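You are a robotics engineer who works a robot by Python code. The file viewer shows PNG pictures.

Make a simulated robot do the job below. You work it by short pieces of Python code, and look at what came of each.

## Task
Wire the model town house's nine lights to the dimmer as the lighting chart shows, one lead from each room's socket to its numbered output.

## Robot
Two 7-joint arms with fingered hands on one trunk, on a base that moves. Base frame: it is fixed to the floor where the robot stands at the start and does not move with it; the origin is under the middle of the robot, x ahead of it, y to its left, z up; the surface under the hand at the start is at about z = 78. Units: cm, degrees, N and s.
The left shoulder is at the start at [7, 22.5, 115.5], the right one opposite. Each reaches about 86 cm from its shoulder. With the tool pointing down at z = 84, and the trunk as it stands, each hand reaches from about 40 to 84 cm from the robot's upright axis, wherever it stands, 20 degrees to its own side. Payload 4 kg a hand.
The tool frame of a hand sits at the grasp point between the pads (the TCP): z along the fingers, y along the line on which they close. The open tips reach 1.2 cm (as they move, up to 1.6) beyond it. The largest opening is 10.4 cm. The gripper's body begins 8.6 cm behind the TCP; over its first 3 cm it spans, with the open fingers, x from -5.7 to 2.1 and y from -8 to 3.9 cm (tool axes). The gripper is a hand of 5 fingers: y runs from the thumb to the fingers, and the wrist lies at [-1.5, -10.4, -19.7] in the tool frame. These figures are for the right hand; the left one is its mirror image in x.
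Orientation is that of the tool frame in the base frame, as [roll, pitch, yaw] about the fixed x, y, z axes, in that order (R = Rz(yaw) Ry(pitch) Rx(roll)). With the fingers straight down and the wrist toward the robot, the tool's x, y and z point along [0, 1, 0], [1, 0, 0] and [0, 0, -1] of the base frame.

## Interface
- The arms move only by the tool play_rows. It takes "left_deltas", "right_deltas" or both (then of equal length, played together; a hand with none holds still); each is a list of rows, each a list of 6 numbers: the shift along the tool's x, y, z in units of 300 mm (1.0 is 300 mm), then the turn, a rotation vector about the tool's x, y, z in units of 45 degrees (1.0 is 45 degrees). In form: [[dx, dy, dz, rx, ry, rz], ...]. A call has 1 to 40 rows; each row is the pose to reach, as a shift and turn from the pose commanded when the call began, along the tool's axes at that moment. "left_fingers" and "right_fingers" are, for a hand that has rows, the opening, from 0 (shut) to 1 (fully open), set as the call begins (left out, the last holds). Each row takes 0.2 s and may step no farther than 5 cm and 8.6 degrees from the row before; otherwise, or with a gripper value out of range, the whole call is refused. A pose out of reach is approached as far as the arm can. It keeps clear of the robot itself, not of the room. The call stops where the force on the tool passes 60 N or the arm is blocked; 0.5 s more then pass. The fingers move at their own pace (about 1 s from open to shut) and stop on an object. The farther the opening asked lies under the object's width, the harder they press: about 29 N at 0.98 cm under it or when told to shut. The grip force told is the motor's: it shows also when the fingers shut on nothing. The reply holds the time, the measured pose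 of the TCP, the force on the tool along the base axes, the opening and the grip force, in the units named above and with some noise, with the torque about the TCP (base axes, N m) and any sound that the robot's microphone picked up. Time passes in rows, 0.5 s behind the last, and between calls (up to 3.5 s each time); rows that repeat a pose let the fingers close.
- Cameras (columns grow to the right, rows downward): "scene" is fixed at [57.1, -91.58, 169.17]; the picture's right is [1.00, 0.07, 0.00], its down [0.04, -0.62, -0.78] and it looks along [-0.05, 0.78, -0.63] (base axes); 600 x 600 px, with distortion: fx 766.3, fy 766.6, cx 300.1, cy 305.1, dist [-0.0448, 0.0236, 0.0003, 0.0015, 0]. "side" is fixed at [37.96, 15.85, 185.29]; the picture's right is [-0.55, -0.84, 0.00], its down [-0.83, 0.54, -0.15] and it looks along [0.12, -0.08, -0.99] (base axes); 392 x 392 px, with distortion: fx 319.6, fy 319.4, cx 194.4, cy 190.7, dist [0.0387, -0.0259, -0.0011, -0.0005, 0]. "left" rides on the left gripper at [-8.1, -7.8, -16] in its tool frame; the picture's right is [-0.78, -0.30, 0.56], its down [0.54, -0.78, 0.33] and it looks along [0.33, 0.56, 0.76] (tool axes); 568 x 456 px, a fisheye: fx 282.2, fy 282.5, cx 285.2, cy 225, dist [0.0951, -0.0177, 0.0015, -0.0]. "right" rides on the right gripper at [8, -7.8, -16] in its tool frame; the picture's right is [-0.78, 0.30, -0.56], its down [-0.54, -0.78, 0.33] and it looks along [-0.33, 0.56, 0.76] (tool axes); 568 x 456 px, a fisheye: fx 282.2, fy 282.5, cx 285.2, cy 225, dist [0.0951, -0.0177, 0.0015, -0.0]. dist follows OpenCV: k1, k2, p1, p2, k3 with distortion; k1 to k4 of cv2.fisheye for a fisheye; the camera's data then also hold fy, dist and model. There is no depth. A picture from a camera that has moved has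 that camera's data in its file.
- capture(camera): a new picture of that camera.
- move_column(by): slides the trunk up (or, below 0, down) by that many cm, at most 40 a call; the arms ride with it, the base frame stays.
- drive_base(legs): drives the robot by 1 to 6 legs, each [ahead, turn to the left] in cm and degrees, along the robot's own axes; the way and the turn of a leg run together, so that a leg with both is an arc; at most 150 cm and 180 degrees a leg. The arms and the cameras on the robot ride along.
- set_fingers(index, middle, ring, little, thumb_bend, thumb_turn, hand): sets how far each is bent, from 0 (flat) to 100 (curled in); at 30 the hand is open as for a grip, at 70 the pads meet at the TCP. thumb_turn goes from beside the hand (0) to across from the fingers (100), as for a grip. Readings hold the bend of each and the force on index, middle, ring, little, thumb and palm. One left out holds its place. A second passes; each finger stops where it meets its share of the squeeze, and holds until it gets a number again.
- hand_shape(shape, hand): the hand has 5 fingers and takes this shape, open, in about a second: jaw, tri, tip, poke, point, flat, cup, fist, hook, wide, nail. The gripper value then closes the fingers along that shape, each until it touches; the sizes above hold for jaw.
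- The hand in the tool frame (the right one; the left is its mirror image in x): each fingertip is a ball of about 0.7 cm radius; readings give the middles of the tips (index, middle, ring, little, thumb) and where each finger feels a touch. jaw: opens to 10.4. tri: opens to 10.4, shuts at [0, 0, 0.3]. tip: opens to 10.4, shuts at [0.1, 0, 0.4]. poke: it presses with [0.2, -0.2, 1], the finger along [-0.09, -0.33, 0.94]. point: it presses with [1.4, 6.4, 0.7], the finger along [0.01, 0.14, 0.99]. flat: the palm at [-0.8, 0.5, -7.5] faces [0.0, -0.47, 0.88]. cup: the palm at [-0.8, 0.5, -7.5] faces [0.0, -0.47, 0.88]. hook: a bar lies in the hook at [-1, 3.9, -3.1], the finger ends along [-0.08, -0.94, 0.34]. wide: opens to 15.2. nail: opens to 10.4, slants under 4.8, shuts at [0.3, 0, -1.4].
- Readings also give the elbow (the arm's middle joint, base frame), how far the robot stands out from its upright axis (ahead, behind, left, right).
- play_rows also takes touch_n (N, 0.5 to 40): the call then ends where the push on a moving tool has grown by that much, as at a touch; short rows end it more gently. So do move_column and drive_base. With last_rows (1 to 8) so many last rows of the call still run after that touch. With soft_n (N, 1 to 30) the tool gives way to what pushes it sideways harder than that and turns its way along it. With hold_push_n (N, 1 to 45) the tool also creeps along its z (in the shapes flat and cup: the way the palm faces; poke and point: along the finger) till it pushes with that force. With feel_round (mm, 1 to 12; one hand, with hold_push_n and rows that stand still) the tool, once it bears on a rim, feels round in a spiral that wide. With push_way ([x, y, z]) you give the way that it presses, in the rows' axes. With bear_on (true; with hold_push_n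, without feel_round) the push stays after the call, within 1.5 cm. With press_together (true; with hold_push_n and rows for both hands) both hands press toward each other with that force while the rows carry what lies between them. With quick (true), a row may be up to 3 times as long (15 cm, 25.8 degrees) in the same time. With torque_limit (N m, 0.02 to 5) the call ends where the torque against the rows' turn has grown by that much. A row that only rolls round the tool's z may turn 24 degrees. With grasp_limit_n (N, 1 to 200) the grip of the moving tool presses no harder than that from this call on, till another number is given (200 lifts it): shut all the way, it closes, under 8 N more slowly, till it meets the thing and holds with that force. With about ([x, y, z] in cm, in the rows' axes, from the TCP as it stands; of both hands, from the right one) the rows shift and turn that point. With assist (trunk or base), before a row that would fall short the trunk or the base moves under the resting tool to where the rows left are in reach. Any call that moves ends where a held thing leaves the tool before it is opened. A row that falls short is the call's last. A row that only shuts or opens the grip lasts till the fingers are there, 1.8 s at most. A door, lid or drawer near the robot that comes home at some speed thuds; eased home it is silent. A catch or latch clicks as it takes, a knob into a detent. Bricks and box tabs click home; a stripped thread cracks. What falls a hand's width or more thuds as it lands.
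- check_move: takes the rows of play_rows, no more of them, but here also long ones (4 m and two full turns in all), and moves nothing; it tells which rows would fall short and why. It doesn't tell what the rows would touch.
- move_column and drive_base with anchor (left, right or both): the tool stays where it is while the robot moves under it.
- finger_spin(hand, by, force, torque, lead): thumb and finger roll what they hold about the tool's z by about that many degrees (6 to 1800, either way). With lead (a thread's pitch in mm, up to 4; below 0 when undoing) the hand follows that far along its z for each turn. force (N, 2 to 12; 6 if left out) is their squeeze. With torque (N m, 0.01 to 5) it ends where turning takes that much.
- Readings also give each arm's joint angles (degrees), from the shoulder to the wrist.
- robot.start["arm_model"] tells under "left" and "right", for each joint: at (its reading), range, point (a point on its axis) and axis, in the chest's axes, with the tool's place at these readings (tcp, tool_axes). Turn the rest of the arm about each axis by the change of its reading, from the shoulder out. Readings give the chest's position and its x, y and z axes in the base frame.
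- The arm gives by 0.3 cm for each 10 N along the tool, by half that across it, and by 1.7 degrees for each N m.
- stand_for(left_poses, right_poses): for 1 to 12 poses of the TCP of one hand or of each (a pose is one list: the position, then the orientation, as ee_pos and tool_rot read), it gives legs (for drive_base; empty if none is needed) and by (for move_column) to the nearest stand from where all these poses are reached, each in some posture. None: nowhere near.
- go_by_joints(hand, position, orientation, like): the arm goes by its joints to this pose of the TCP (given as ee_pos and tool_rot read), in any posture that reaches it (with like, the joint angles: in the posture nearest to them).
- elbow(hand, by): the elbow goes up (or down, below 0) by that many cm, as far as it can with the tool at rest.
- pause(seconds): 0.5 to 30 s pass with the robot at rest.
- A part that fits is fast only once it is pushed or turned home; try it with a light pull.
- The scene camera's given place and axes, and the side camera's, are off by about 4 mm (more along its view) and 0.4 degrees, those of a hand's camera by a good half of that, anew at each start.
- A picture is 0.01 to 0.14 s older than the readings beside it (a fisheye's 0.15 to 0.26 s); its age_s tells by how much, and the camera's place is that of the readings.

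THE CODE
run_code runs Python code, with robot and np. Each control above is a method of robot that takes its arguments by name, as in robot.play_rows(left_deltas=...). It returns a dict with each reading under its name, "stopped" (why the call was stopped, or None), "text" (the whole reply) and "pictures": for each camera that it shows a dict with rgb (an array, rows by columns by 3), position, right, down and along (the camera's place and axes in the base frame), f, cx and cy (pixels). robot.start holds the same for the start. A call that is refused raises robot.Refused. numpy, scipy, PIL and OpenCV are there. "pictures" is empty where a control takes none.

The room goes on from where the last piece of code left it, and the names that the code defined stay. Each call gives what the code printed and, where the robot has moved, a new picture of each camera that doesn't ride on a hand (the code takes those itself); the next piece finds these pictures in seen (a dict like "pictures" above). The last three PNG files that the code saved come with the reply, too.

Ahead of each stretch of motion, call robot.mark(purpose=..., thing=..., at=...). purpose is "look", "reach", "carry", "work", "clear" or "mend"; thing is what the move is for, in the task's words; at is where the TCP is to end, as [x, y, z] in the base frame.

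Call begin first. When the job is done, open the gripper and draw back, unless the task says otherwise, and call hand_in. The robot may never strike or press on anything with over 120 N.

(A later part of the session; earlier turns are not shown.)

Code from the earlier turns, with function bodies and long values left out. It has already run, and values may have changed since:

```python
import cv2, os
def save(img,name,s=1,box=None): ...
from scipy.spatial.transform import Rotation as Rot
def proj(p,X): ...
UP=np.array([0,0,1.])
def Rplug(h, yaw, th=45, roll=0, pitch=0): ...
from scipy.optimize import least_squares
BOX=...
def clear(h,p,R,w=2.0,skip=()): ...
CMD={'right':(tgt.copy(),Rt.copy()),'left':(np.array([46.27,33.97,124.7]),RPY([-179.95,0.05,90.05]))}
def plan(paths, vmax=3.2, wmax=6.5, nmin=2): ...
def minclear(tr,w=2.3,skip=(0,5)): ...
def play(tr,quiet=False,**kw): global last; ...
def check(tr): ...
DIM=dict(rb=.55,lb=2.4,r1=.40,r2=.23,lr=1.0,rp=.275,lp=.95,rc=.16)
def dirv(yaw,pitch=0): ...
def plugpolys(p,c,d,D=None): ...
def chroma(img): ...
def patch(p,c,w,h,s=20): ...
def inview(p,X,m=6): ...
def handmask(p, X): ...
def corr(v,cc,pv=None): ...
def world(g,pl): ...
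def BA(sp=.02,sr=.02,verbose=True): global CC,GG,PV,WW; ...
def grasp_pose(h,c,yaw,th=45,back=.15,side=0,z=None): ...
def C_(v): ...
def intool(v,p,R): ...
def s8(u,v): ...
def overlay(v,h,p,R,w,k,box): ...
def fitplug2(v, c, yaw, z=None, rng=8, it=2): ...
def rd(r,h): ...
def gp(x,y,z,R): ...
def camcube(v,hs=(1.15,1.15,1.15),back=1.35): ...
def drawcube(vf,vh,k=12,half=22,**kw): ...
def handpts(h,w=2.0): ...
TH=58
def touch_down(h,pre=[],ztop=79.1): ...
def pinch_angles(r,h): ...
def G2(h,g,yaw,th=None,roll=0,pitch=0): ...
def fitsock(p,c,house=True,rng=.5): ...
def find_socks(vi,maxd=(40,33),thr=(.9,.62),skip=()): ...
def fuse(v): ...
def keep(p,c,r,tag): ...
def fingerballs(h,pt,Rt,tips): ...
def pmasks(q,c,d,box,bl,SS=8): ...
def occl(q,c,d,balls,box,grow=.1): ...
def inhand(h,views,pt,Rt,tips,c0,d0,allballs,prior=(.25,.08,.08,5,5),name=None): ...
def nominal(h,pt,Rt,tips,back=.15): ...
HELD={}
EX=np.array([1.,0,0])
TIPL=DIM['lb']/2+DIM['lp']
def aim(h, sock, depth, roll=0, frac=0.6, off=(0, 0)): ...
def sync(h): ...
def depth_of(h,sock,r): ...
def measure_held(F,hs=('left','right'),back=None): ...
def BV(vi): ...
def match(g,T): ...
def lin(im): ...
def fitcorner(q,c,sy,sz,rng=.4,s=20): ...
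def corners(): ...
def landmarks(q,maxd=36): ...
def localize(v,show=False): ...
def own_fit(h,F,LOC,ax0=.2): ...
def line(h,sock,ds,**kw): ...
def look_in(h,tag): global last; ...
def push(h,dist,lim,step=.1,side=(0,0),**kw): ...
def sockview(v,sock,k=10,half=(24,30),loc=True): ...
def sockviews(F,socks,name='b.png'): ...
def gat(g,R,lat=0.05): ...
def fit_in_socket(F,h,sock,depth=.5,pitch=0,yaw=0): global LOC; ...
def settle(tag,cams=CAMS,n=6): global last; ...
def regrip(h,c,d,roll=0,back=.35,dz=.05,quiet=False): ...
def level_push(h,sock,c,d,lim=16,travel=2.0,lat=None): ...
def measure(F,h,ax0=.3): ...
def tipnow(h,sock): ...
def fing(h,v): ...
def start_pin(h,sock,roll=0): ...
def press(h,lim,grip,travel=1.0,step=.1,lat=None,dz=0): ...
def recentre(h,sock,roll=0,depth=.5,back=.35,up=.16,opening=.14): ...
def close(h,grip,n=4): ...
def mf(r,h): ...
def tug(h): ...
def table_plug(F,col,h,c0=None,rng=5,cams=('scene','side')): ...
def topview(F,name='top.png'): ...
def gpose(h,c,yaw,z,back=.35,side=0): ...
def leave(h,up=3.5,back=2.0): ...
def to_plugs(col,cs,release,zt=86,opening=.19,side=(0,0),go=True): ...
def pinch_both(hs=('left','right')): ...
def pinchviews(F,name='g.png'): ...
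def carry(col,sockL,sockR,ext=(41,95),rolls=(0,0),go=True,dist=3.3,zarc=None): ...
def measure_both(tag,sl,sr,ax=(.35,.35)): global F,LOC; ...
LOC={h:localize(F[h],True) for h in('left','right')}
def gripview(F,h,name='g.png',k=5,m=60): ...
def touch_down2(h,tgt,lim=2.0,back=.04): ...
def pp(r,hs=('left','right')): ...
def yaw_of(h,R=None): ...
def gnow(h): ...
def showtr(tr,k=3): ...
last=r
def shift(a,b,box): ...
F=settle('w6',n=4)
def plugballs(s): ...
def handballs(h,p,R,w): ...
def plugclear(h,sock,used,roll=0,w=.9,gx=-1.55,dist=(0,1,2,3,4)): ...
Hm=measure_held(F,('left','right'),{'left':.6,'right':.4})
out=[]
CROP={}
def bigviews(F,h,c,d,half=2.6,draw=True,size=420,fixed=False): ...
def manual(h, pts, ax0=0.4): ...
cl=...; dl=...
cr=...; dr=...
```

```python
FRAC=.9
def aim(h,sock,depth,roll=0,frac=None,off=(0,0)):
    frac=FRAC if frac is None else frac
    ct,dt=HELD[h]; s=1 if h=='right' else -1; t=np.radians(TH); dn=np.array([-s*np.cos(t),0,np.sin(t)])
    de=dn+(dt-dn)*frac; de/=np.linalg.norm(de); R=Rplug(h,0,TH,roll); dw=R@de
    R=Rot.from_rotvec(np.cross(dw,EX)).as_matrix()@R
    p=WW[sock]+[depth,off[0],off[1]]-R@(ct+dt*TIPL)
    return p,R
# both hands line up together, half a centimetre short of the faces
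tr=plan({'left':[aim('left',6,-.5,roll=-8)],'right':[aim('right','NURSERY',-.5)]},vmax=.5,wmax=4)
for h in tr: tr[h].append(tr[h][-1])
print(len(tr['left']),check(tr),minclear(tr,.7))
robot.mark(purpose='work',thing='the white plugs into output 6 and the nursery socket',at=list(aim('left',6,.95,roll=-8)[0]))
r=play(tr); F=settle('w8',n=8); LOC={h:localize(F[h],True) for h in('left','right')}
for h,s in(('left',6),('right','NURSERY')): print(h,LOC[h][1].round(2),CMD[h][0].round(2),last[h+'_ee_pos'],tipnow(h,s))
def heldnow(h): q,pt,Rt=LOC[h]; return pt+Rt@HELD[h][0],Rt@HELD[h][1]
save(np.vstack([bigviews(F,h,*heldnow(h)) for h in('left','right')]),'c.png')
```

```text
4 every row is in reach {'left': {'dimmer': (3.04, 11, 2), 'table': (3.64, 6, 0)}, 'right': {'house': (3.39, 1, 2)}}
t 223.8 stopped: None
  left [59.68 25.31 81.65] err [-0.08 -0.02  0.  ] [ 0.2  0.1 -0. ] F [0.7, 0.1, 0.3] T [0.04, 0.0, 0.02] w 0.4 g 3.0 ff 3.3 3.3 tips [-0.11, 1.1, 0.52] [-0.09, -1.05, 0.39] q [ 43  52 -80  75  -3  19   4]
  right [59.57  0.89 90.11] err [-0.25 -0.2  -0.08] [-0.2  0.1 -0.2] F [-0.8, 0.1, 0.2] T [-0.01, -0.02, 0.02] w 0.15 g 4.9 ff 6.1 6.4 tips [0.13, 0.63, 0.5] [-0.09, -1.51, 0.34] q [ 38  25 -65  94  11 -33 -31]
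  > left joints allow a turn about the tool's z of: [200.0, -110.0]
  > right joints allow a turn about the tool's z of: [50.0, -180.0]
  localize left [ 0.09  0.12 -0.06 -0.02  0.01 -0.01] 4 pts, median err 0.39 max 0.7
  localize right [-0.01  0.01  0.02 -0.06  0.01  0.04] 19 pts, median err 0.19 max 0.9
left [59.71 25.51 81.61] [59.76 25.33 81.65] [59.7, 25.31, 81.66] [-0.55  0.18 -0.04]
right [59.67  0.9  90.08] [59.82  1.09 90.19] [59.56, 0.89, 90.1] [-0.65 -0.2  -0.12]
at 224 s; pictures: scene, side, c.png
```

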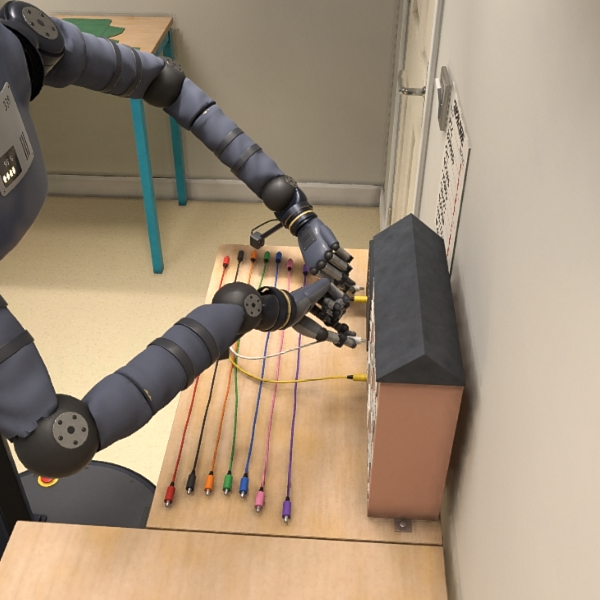

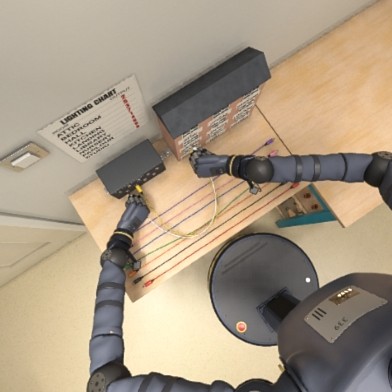

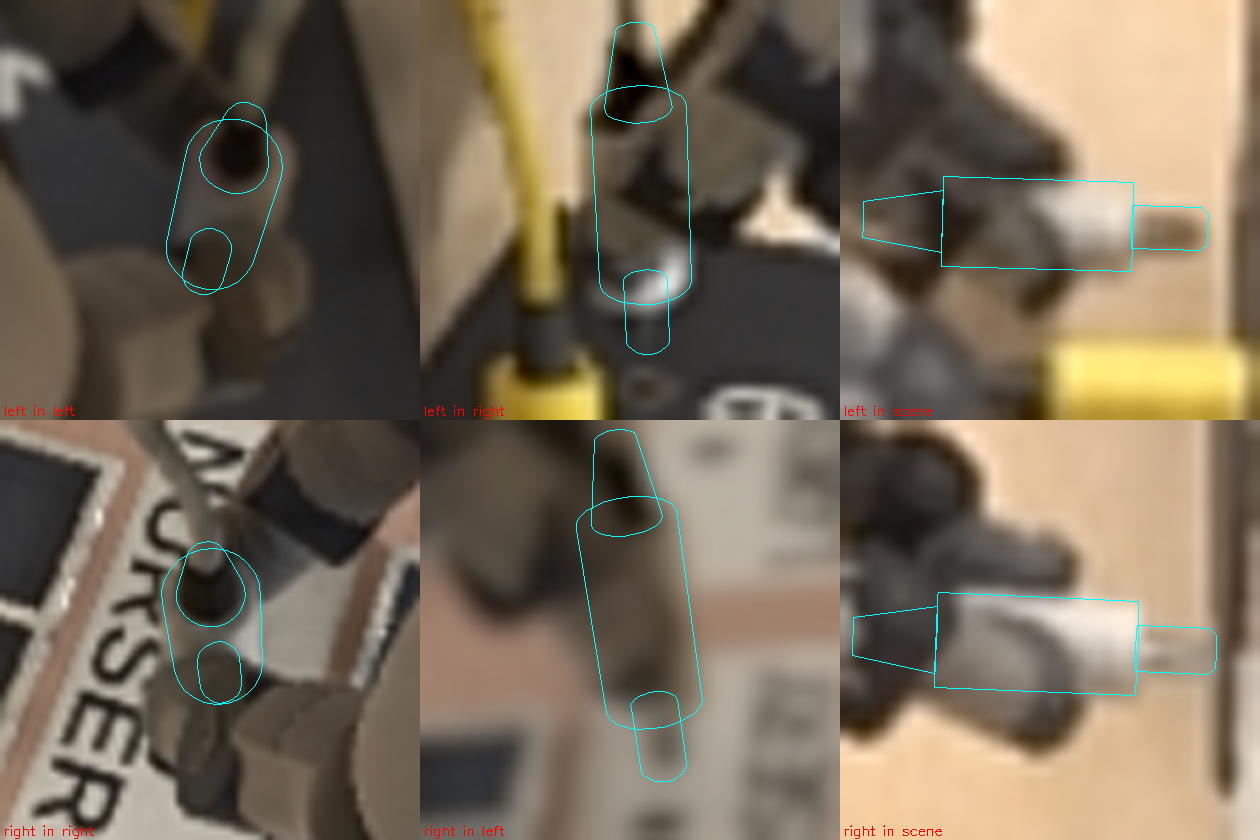

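```python
cl,dl=manual('left',[('left',-1.2,243,151,4),('left',1.2,218,238,8),('right',2.15,640,358,10),('right',1.2,638,288,6),('right',-1.2,630,100,10),('scene',2.15,1204,232,6),('scene',1.2,1131,228,6)],.5)
cr,dr=manual('right',[('right',-1.2,207,597,4),('right',1.2,214,665,8),('left',2.15,660,768,12),('scene',2.15,1212,652,7),('scene',1.2,1138,650,6)])
print(tipnow('left',6),tipnow('right','NURSERY')); sync('left'); sync('right')
save(np.vstack([bigviews(F,'left',cl,dl,fixed=True),bigviews(F,'right',cr,dr,fixed=True)]),'c.png')
a=start_pin('left',6,roll=-8); pp(last,['left'])
```

```text
left x [-0.07  0.11 -0.19  0.27 10.77] res [-0.2  1.2 -0.5  0.7  0.4 -1.2  0.2 -1.2 -0.3  0.7  0.3  0.1 -0.1  0.7 -0.2  1.9 -1.2  0.1  0.9] c [60.35 25.41 80.94] d [0.999 0.006 0.041]
right x [-0.11 -0.05 -0.07  2.75  2.92] res [ 0.2 -0.4  0.4 -0.2  0.3  0.3  0.5  0.1 -0.3 -0.1 -0.3 -0.8 -0.5  0.5  0.2] c [60.22  0.4  89.6 ] d [1.    0.    0.012]
[-0.57  0.14 -0.08] [-0.65 -0.23 -0.11]
left start_pin: row depth 0.6 depth by reading 0.3 F [0.5, -0.5, 0.1] ff 0.0 0.0 the force on the tool changed by as much as w
left pos [60.58, 25.24, 81.79] w 0.21 g 5.5 ff 0.0 0.0 ang None tips [-0.25, 0.47, 0.33] [-0.05, -0.74, 0.26] F [0.5, -0.5, 0.1] stopped in row 9 (left hand): the force on the tool changed by as much as was asked; the commanded pose now lies on the row's line, as far along as the tool got
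at 226 s; pictures: scene, side, c.png
```

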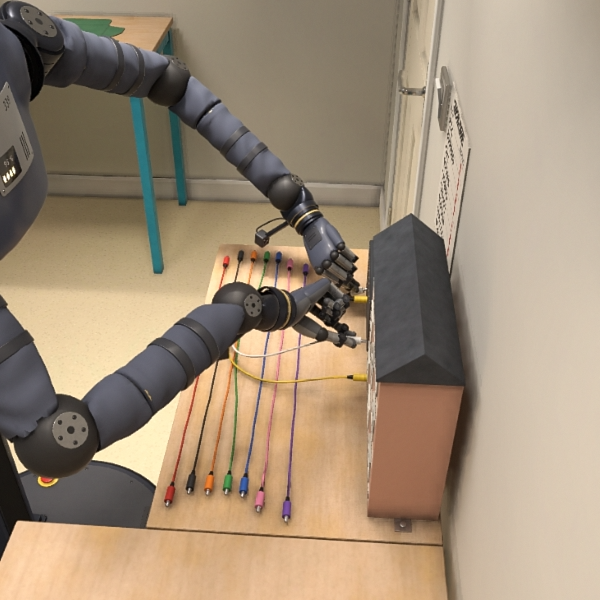

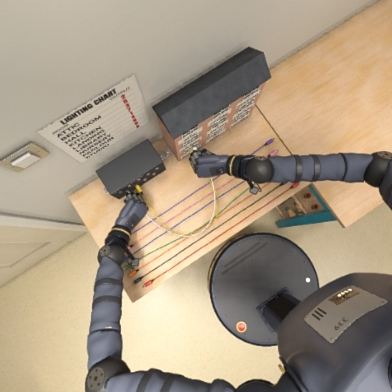

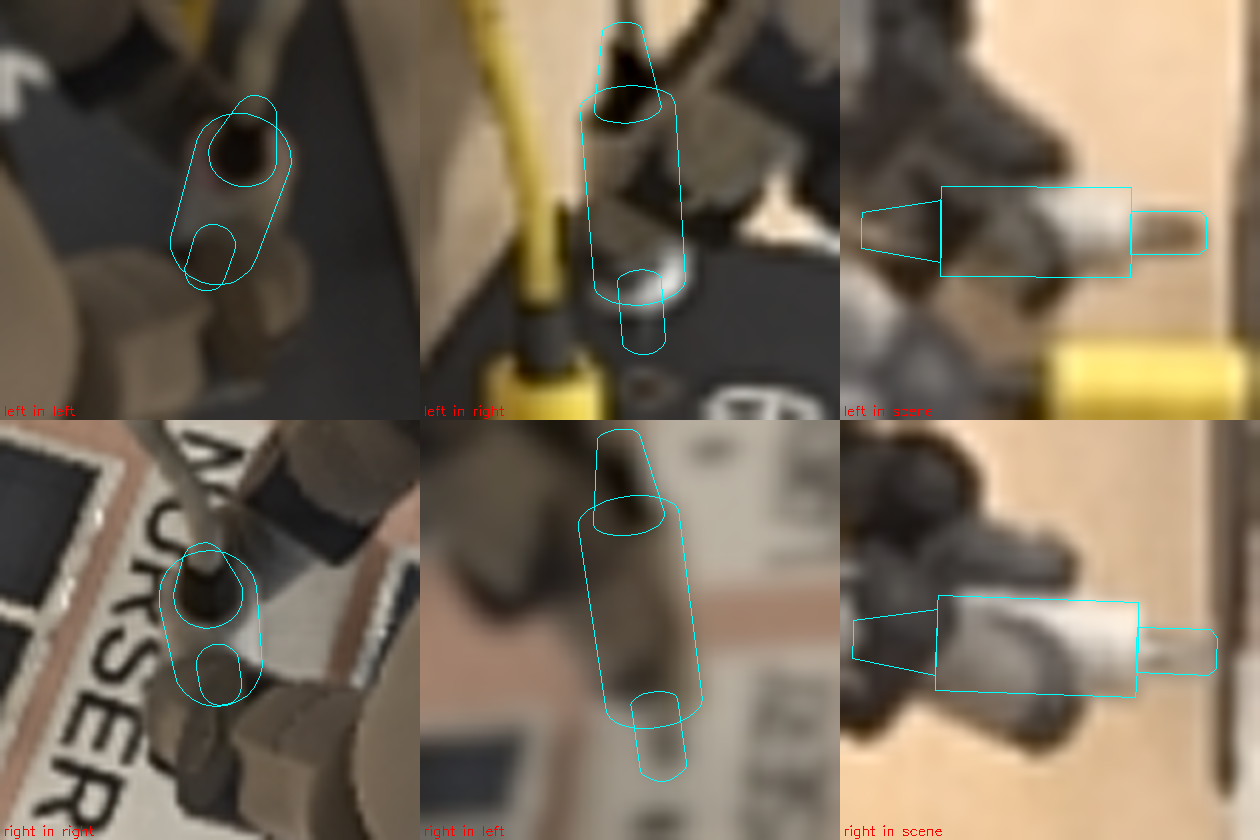

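```python
print(last['text'][-600:]); F=settle('w9',n=8); LOC={h:localize(F[h],True) for h in('left','right')}
sockviews(F,[6]); save(np.hstack([F['left']['rgb'],F['right']['rgb']]),'h.png')
```

```text
0.54], -, -, -, [-0.04, -0.98, 0.4]]
right_joint angles: [37.7, 24.7, -65.2, 94.5, 11.3, -33.2, -30.9]
right_elbow: [26.6, -34.66, 103.43]
left joints allow a turn about the tool's z of: [200.0, -110.0]
trunk travel left (down, up): [-76.8, 17.2]
robot x, y, heading: [-0.21, 0.0, 0.1]
stands out: [62.1, 27.0, 53.7, 42.1]
chest position: [-0.06, 0.06, 127.31]
chest axes: [[1.0, -0.0001, 0.0], [0.0001, 1.0, -0.0001], [0.0, 0.0001, 1.0]]
stopped in row 9 (left hand): the force on the tool changed by as much as was asked; the commanded pose now lies on the row's line, as far along as the tool got
  localize left [-0.01 -0.07 -0.05  0.06 -0.03 -0.01] 6 pts, median err 0.2 max 0.7
  localize right [-0.02  0.01  0.01 -0.04  0.01  0.02] 19 pts, median err 0.16 max 0.8
at 227 s; pictures: scene, side, b.png, h.png
```

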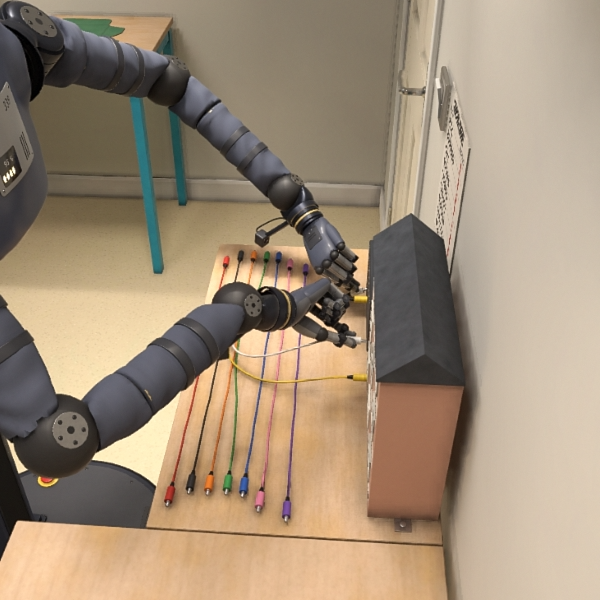

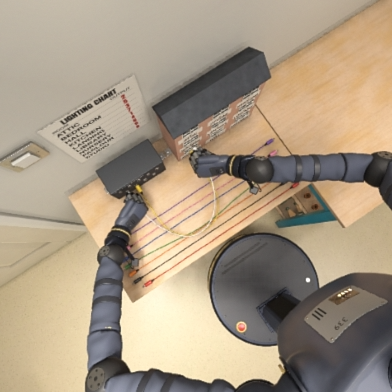

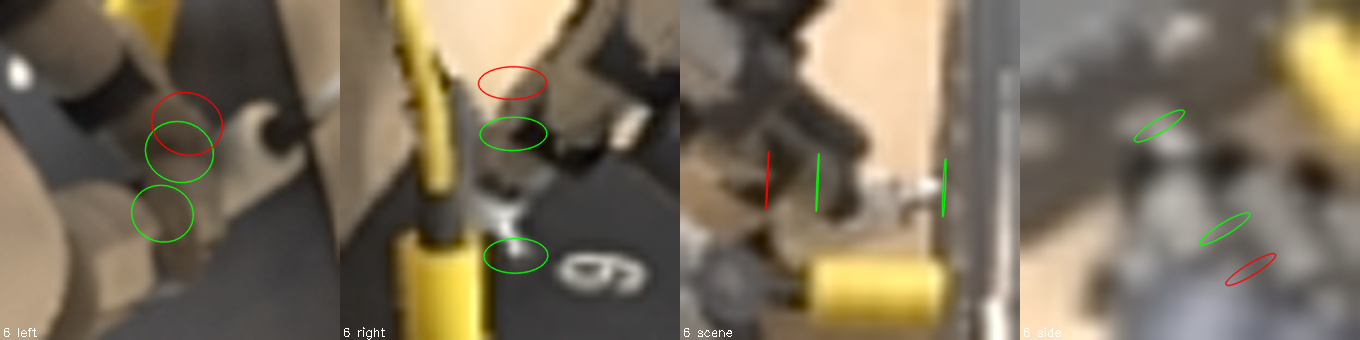

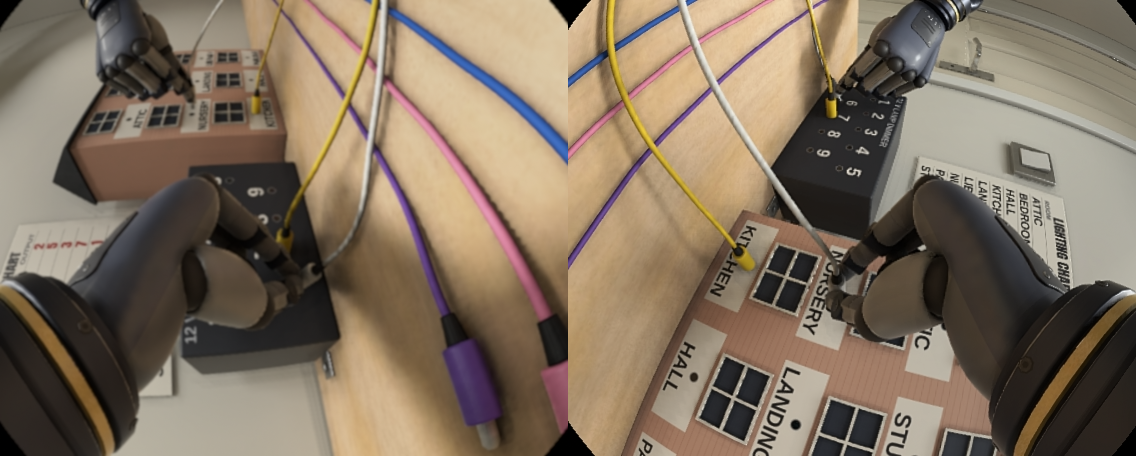

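```python
d=dirv(10,35); c=WW[6]+[.2,0,0]-d*TIPL
save(np.vstack([bigviews(F,'left',c,d,draw=False,half=3),bigviews(F,'left',c,d,half=3)]),'c.png'); print(d,c,BOX)
```

```text
[0.80670728 0.14224426 0.57357644] [61.52619155 24.97873438 79.87536177] {'dimmer': ([63.05, 10.85, 70], [71.6, 29.47, 89.25]), 'house': ([63.0, -24.35, 70], [73, 5.65, 104.7]), 'roof': ([62.4, -24.95, 104.5], [74, 6.25, 109.5]), 'wall': ([74.5, -200, 0], [90, 200, 300]), 'table': ([32, -100, 70], [75, 43.4, 78.0])}
at 227 s; pictures: c.png
```

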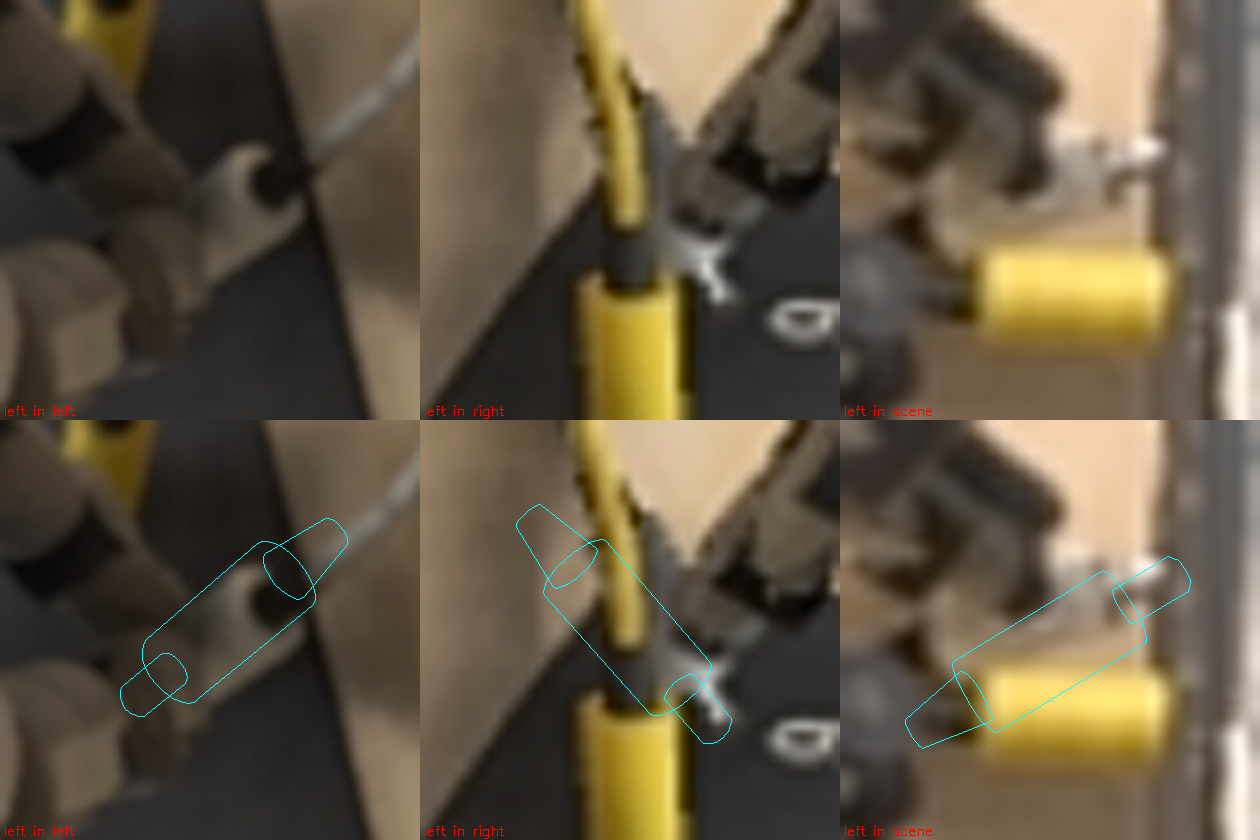

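```python
def manual_free(h,pts,c0,yaw0,pitch0):
    def par(x): return c0+x[:3],dirv(yaw0+x[3],pitch0+x[4])
    def f(x):
        c,d=par(x); e=[]
        for cam,s,u,v,sg in pts:
            qq,u0,v0,k=CROP[h,cam]; e+=list((((proj(qq,c+d*s)-[u0,v0]+.5)*k-.5)-[u%420,v%420])/sg)
        return np.r_[e,x/np.array([1,1,1,20,20])]
    s=least_squares(f,np.zeros(5)); c,d=par(s.x); print('res',s.fun.round(1),'c',c.round(2),'yaw,pitch',round(yaw0+s.x[3],1),round(pitch0+s.x[4],1),'tip',(c+d*TIPL).round(2)); return c,d
c,d=manual_free('left',[('left',-1.2,266,188,4),('left',-2.2,308,172,8),('scene',1.2,1108,172,7),('scene',-1.2,945,222,15),('right',1.2,705,260,7),('right',2.0,724,298,8)],c,5,28)
print((c+d*TIPL-WW[6]).round(2))
save(bigviews(F,'left',c,d,half=3,fixed=True),'c.png')
for th in(48,54,60,66):
  for ro in(-8,-14,-20):
    R=Rplug('left',0,th,ro); p,_=gat(c-d*.1+[0,0,.03],R,-.08); P,rr=handballs('left',p,R,1.6); B=plugballs(7)
    D=np.linalg.norm(P[:,None]-B[None,:,:3],axis=2)-rr[:,None]-B[None,:,3]
    print(th,ro,round(D.min(),2),{k:v for k,v in clear('left',p,R,1.6).items() if k in('dimmer','table')})
```

```text
res [-0.5  0.4  1.  -0.9 -0.3 -0.6  0.4 -0.5 -0.8 -0.5 -0.1  1.  -0.3  0.3  0.4 -0.7  0.1] c [61.22 25.31 80.3 ] yaw,pitch -9.8 29.4 tip [63.06 24.99 81.35]
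[-0.   -0.29  0.24]
48 -8 0.07 {'dimmer': (1.22, 5), 'table': (1.37, 5)}
48 -14 0.31 {'dimmer': (1.22, 5), 'table': (1.22, 5)}
48 -20 0.49 {'dimmer': (1.22, 5), 'table': (1.07, 5)}
54 -8 -0.0 {'dimmer': (1.23, 5), 'table': (1.36, 5)}
54 -14 0.22 {'dimmer': (1.23, 5), 'table': (1.21, 5)}
54 -20 0.45 {'dimmer': (1.23, 5), 'table': (1.0, 25)}
60 -8 -0.06 {'dimmer': (1.22, 0), 'table': (0.91, 25)}
60 -14 0.14 {'dimmer': (1.22, 0), 'table': (0.01, 25)}
60 -20 0.35 {'dimmer': (1.22, 0), 'table': (-0.89, 25)}
66 -8 -0.24 {'dimmer': (1.21, 0), 'table': (-1.09, 25)}
66 -14 0.06 {'dimmer': (1.21, 0), 'table': (-1.96, 25)}
66 -20 0.26 {'dimmer': (1.21, 0), 'table': (-2.79, 25)}
at 227 s; pictures: c.png
```

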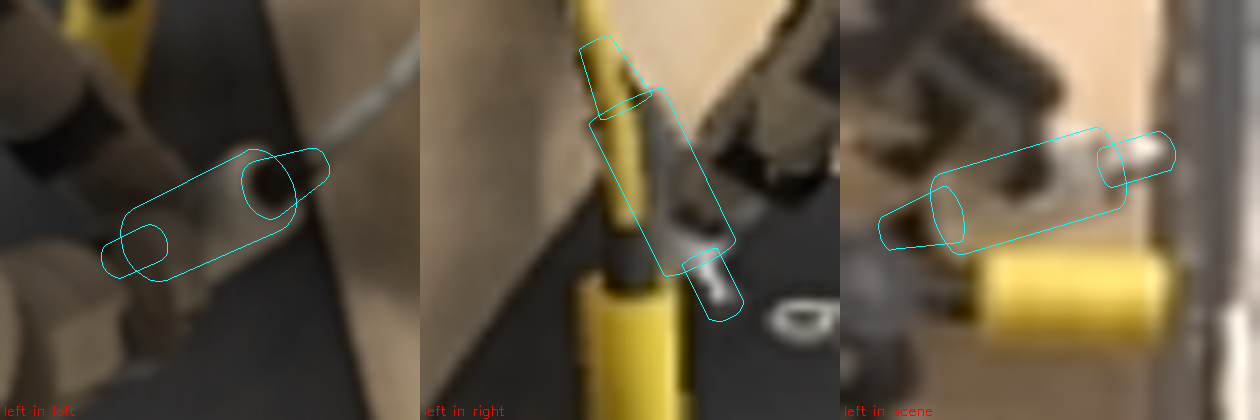

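```python
sync('left'); cW,dW=c.copy(),d.copy()
R=Rplug('left',-5,57,-9); g=cW-dW*.2+[0,0,.02]; tgt=gat(g,R,-.08)
p0,R0=CMD['left']; tr=plan({'left':[(p0+[-.15,.03,-.05],R0),tgt]},vmax=.45,wmax=3); tr['left']=[CMD['left']]+tr['left']+[tgt]
for p,R_ in tr['left']:
    P,rr=handballs('left',p,R_,1.7); B=plugballs(7); D=np.linalg.norm(P[:,None]-B[None,:,:3],axis=2)-rr[:,None]-B[None,:,3]; print(p.round(2),round(D.min(),2),end='; ')
print(check(tr),minclear(tr,1.7))
robot.mark(purpose='mend',thing='the dimmer plug of the white lead',at=list(tgt[0]))
r=play(tr,left_fingers=.165,touch_n=3)
F=settle('w10',n=8); LOC={h:localize(F[h],True) for h in('left','right')}; print(LOC['left'][1].round(2))
save(np.vstack([bigviews(F,'left',cW,dW,draw=False,half=3),bigviews(F,'left',cW,dW,half=3)]),'c.png')
```

```text
[60.49 25.49 81.68] 0.82; [60.34 25.52 81.6 ] 0.85; [60.36 25.51 81.4 ] 0.72; [60.42 25.48 81.09] 0.53; [60.57 25.4  80.72] 0.3; [60.73 25.32 80.43] 0.16; [60.73 25.32 80.43] 0.16; every row is in reach {'left': {'dimmer': (2.18, 11, 0), 'table': (1.7, 25, 5)}}
t 229.5 stopped: None
  left [60.95 25.26 80.39] err [ 0.22 -0.06 -0.04] [-0.1 -0.2 -0.1] F [0.1, 0.5, 0.1] T [0.0, -0.01, 0.01] w 1.68 g 0.1 ff 0.1 0.0 tips [-0.02, 1.56, 0.41] [-0.05, -1.6, 0.25] q [ 37  47 -72  65  -2  31  -7]
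  > left joints allow a turn about the tool's z of: [80.0, -140.0]
  localize left [ 0.05 -0.01 -0.01  0.02  0.01 -0.01] 2 pts, median err 0.36 max 0.3
  localize right [-0.01  0.01  0.01 -0.07 -0.01  0.02] 19 pts, median err 0.23 max 0.9
[60.83 25.28 80.35]
at 230 s; pictures: scene, side, c.png
```

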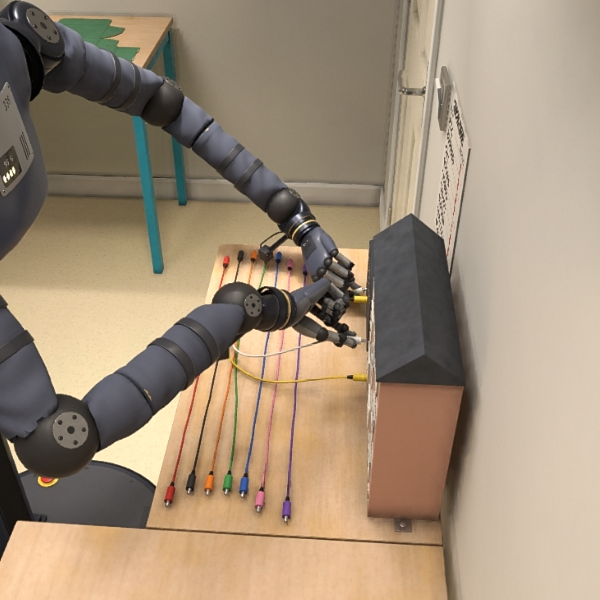

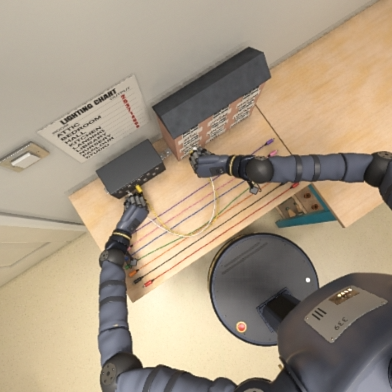

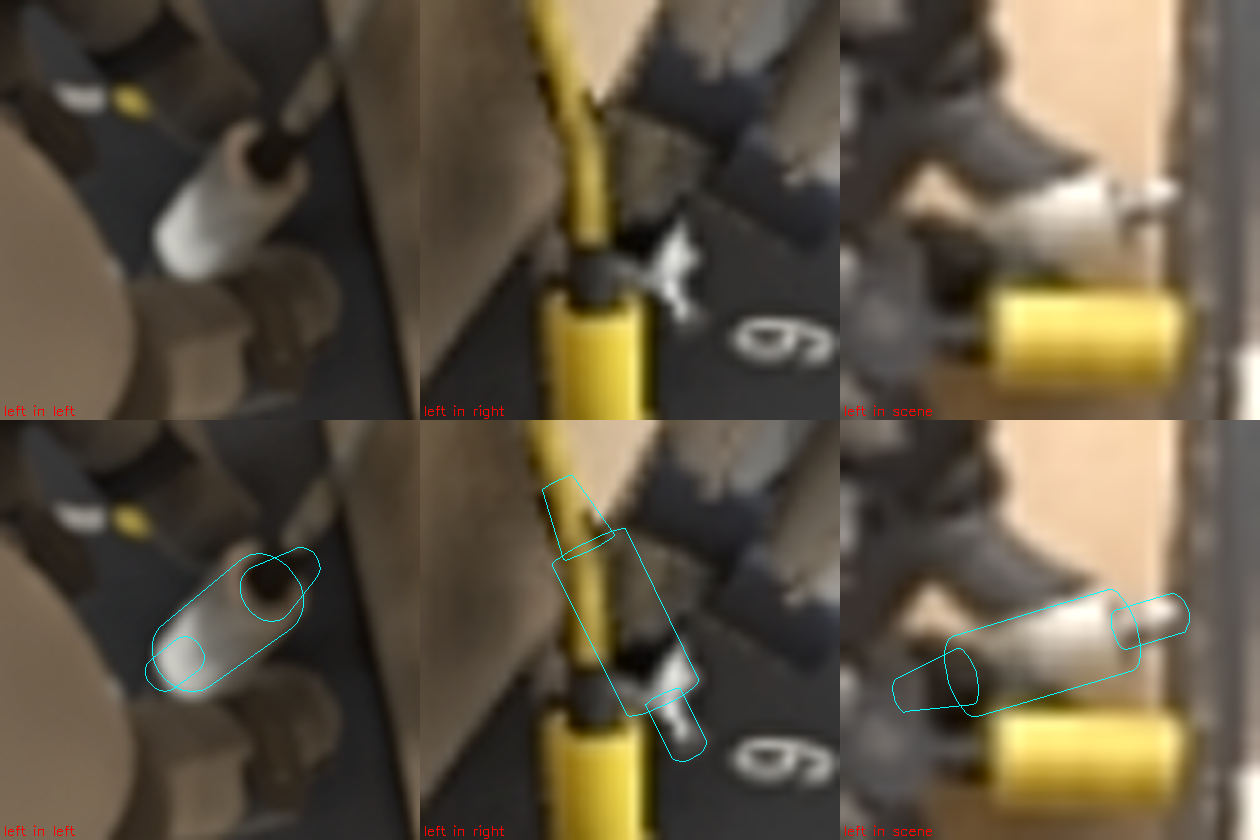

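```python
cW,dW=manual_free('left',[('left',-1.2,268,158,3),('left',1.2,194,243,3),('scene',1.2,1116,212,7),('scene',2.1,1180,195,8),('right',1.2,668,278,8),('right',2.0,686,315,8)],cW,-5,28)
q,pt,Rt=LOC['left']; print((cW+dW*TIPL-WW[6]).round(2))
e1=np.cross(UP,dW); e1/=np.linalg.norm(e1); e2=np.cross(dW,e1)
for i in(0,4):
    b=pt+Rt@np.array(F['left']['tips'][i])-cW; print(i,'ax',round(b@dW,2),'lat',round(b@e1,2),'up',round(b@e2,2))
b=pt+Rt@np.array([0,-.08,.37])-cW; print('G',round(b@dW,2),round(b@e1,2),round(b@e2,2))
save(bigviews(F,'left',cW,dW,half=3,fixed=True),'c.png')
```

```text
res [-0.1  0.1  0.1 -0.5  0.7 -0.4  0.1 -1.  -1.  -0.8 -0.1  0.3 -0.  -0.  -0.1  0.2  0. ] c [61.2  25.28 80.23] yaw,pitch -0.8 28.3 tip [63.09 25.26 81.24]
[ 0.03 -0.03  0.14]
0 ax -0.07 lat -1.6 up 0.2
4 ax -0.21 lat 1.53 up -0.23
G -0.09 0.02 -0.05
at 230 s; pictures: c.png
```

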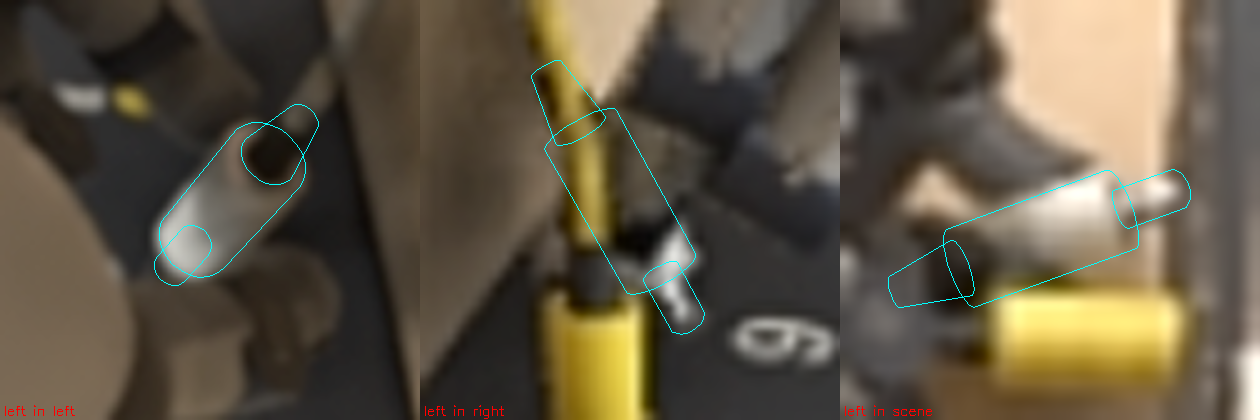

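```python
sync('left'); p,R=CMD['left']; t_=(p-dW*.1,R)
r=play({'left':[t_]*5},grasp_limit_n=5,quiet=True,left_fingers=0.0); pp(r)
F=settle('w11',n=8); LOC={h:localize(F[h],True) for h in('left','right')}; print(LOC['left'][1].round(2)); pp(last,['left'])
save(np.vstack([bigviews(F,'left',cW,dW,draw=False,half=3),bigviews(F,'left',cW,dW,half=3)]),'c.png')
```

```text
left pos [60.72, 25.29, 80.27] w 0.77 g 5.3 ff 4.8 4.8 ang [-12, -6] tips [-0.13, 1.07, 0.38] [0.03, -1.19, 0.31] F [0.19, 0.23, 0.17] None
right pos [59.57, 0.88, 90.09] w 0.01 g 5.4 ff 6.2 6.2 ang [2, 15] tips [0.13, 0.63, 0.5] [-0.15, -1.54, 0.36] F [0.04, 0.01, -0.15] None
  localize left [ 0.03  0.02  0.01 -0.01  0.01 -0.  ] 1 pts, median err 0.05 max 0.0
  localize right [-0.01  0.01  0.01 -0.07 -0.01  0.02] 19 pts, median err 0.23 max 0.9
[60.67 25.38 80.3 ]
left pos [60.72, 25.29, 80.28] w 0.77 g 5.2 ff 4.6 4.9 ang [-2, -7] tips [-0.13, 1.07, 0.38] [0.03, -1.19, 0.31] F [-0.32, 0.22, 0.13] None
at 232 s; pictures: scene, side, c.png
```

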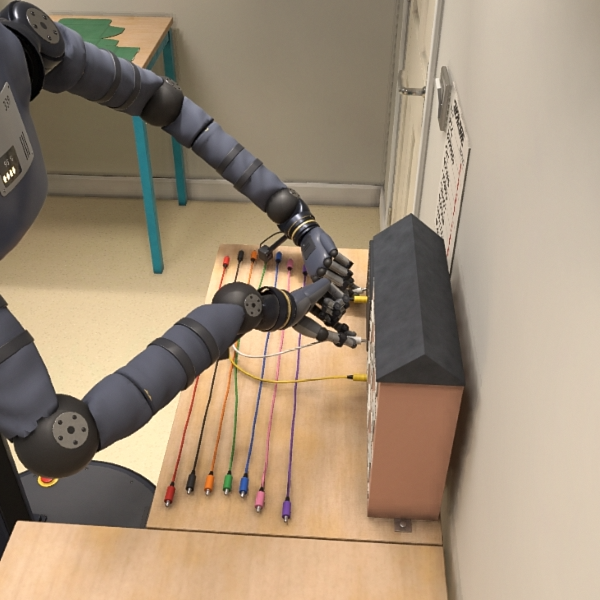

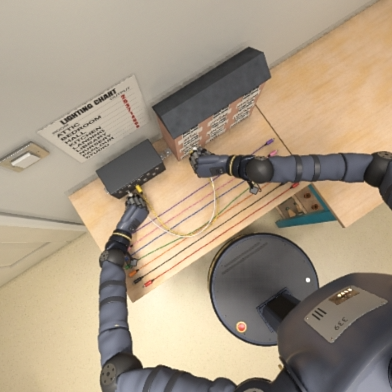

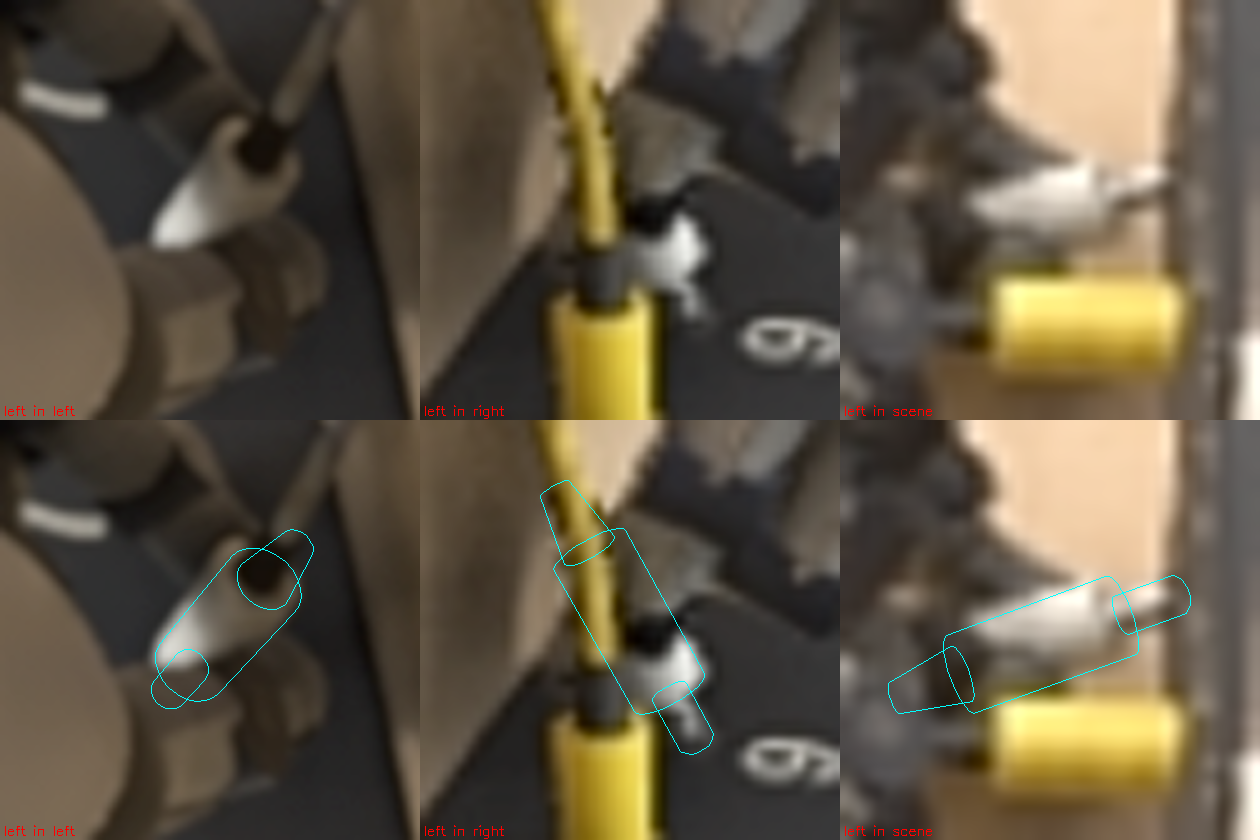

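```python
cW,dW=manual_free('left',[('left',-1.2,262,150,3),('left',1.2,189,232,5),('scene',1.2,1104,198,7),('scene',2.1,1172,183,8),('right',1.2,675,266,8),('right',2.1,700,315,8)],cW,-5,28)
q,pt,Rt=LOC['left']; HELD['left']=(Rt.T@(cW-pt),Rt.T@dW); print(HELD['left'],tipnow('left',6)); sync('left')
FRAC=.8
tg=aim('left',6,-.4,roll=-6); print(tg[0], np.degrees(np.arcsin((tg[1]@HELD['left'][1])[2])))
for dep in(-.4,.5,.7): print(dep,clear('left',*aim('left',6,dep,roll=-6),.8))
tr=plan({'left':[tg]},vmax=.5,wmax=4); tr['left'].append(tg); print(len(tr['left']),check(tr))
print([((p+R@(HELD['left'][0]+HELD['left'][1]*TIPL))-WW[6]).round(2) for p,R in tr['left']])
```

```text
res [-0.1  0.1 -0.3  0.1  0.4  0.1 -0.6 -0.8 -1.  -0.1 -0.5  0.3 -0.2 -0.1  0.   0.2  0. ] c [61.02 25.17 80.24] yaw,pitch -1.4 28.9 tip [62.9  25.12 81.28]
(array([0.11643474, 0.17185006, 0.35694572]), array([0.88246854, 0.02318422, 0.46979971])) [-0.16 -0.17  0.17]
[60.22310317 25.45861999 81.07264394] 6.562080006961899
-0.4 {'dimmer': (0.96, 11), 'house': (16.47, 9), 'roof': (21.95, 15), 'wall': (12.41, 11), 'table': (1.96, 5)}
0.5 {'dimmer': (0.06, 11), 'house': (16.31, 9), 'roof': (21.85, 15), 'wall': (11.51, 11), 'table': (1.96, 5)}
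0.7 {'dimmer': (-0.14, 11), 'house': (16.28, 9), 'roof': (21.83, 15), 'wall': (11.31, 11), 'table': (1.96, 5)}
9 every row is in reach
[array([-0.17, -0.16,  0.16]), array([-0.18, -0.14,  0.14]), array([-0.2 , -0.12,  0.12]), array([-0.23, -0.09,  0.09]), array([-0.28, -0.07,  0.07]), array([-0.32, -0.04,  0.04]), array([-0.37, -0.02,  0.02]), array([-0.4,  0. ,  0. ]), array([-0.4,  0. ,  0. ])]
at 232 s; pictures: scene, side
```

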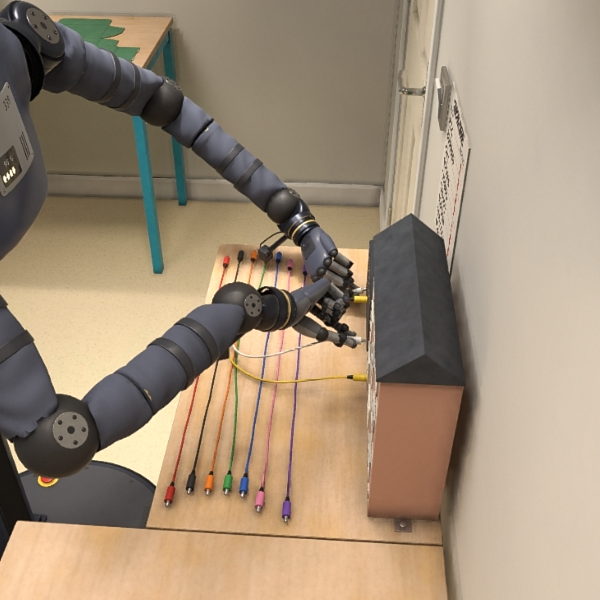

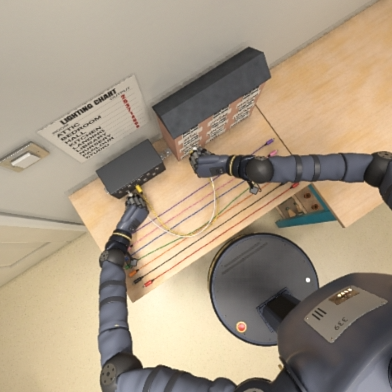

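```python
FRAC=.76
tg=aim('left',6,-.45,roll=-6); tr=plan({'left':[tg]},vmax=.5,wmax=4); tr['left'].append(tg)
robot.mark(purpose='work',thing='the white plug into output 6',at=list(aim('left',6,.5,roll=-6)[0]))
r=play(tr); pp(r)
F=settle('w12',n=8); LOC={h:localize(F[h],True) for h in('left','right')}; print(LOC['left'][1].round(2),CMD['left'][0].round(2),tipnow('left',6),tipnow('right','NURSERY'))
save(np.vstack([bigviews(F,h,*heldnow(h)) for h in('left','right')]),'c.png')
```

```text
t 234.2 stopped: None
  left [60.18 25.24 81.3 ] err [ 0.01 -0.22  0.27] [0.  0.1 0.1] F [0.3, 0.3, -0.4] T [0.03, 0.02, 0.03] w 0.78 g 5.2 ff 4.6 4.6 tips [-0.13, 1.07, 0.38] [-0.11, -1.1, 0.32] q [  62   49 -103   71  -11   22   31]
  > left joints allow a turn about the tool's z of: [220.0, -110.0]
left pos [60.18, 25.24, 81.3] w 0.78 g 5.2 ff 4.6 4.6 ang [-18, -8] tips [-0.13, 1.07, 0.38] [-0.11, -1.1, 0.32] F [0.3, 0.3, -0.4] None
right pos [59.57, 0.89, 90.09] w 0.01 g 5.2 ff 6.0 6.3 ang [-6, 15] tips [0.13, 0.63, 0.5] [-0.15, -1.54, 0.36] F [-0.6, -0.1, -0.2] None
  localize left [ 0.11 -0.05 -0.04  0.06  0.04  0.01] 6 pts, median err 0.31 max 0.6
  localize right [-0.01  0.01  0.01 -0.07 -0.    0.02] 19 pts, median err 0.22 max 0.9
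[60.08 25.3  81.24] [60.17 25.46 81.03] [-0.54 -0.15  0.21] [-0.65 -0.24 -0.11]
at 235 s; pictures: scene, side, c.png
```

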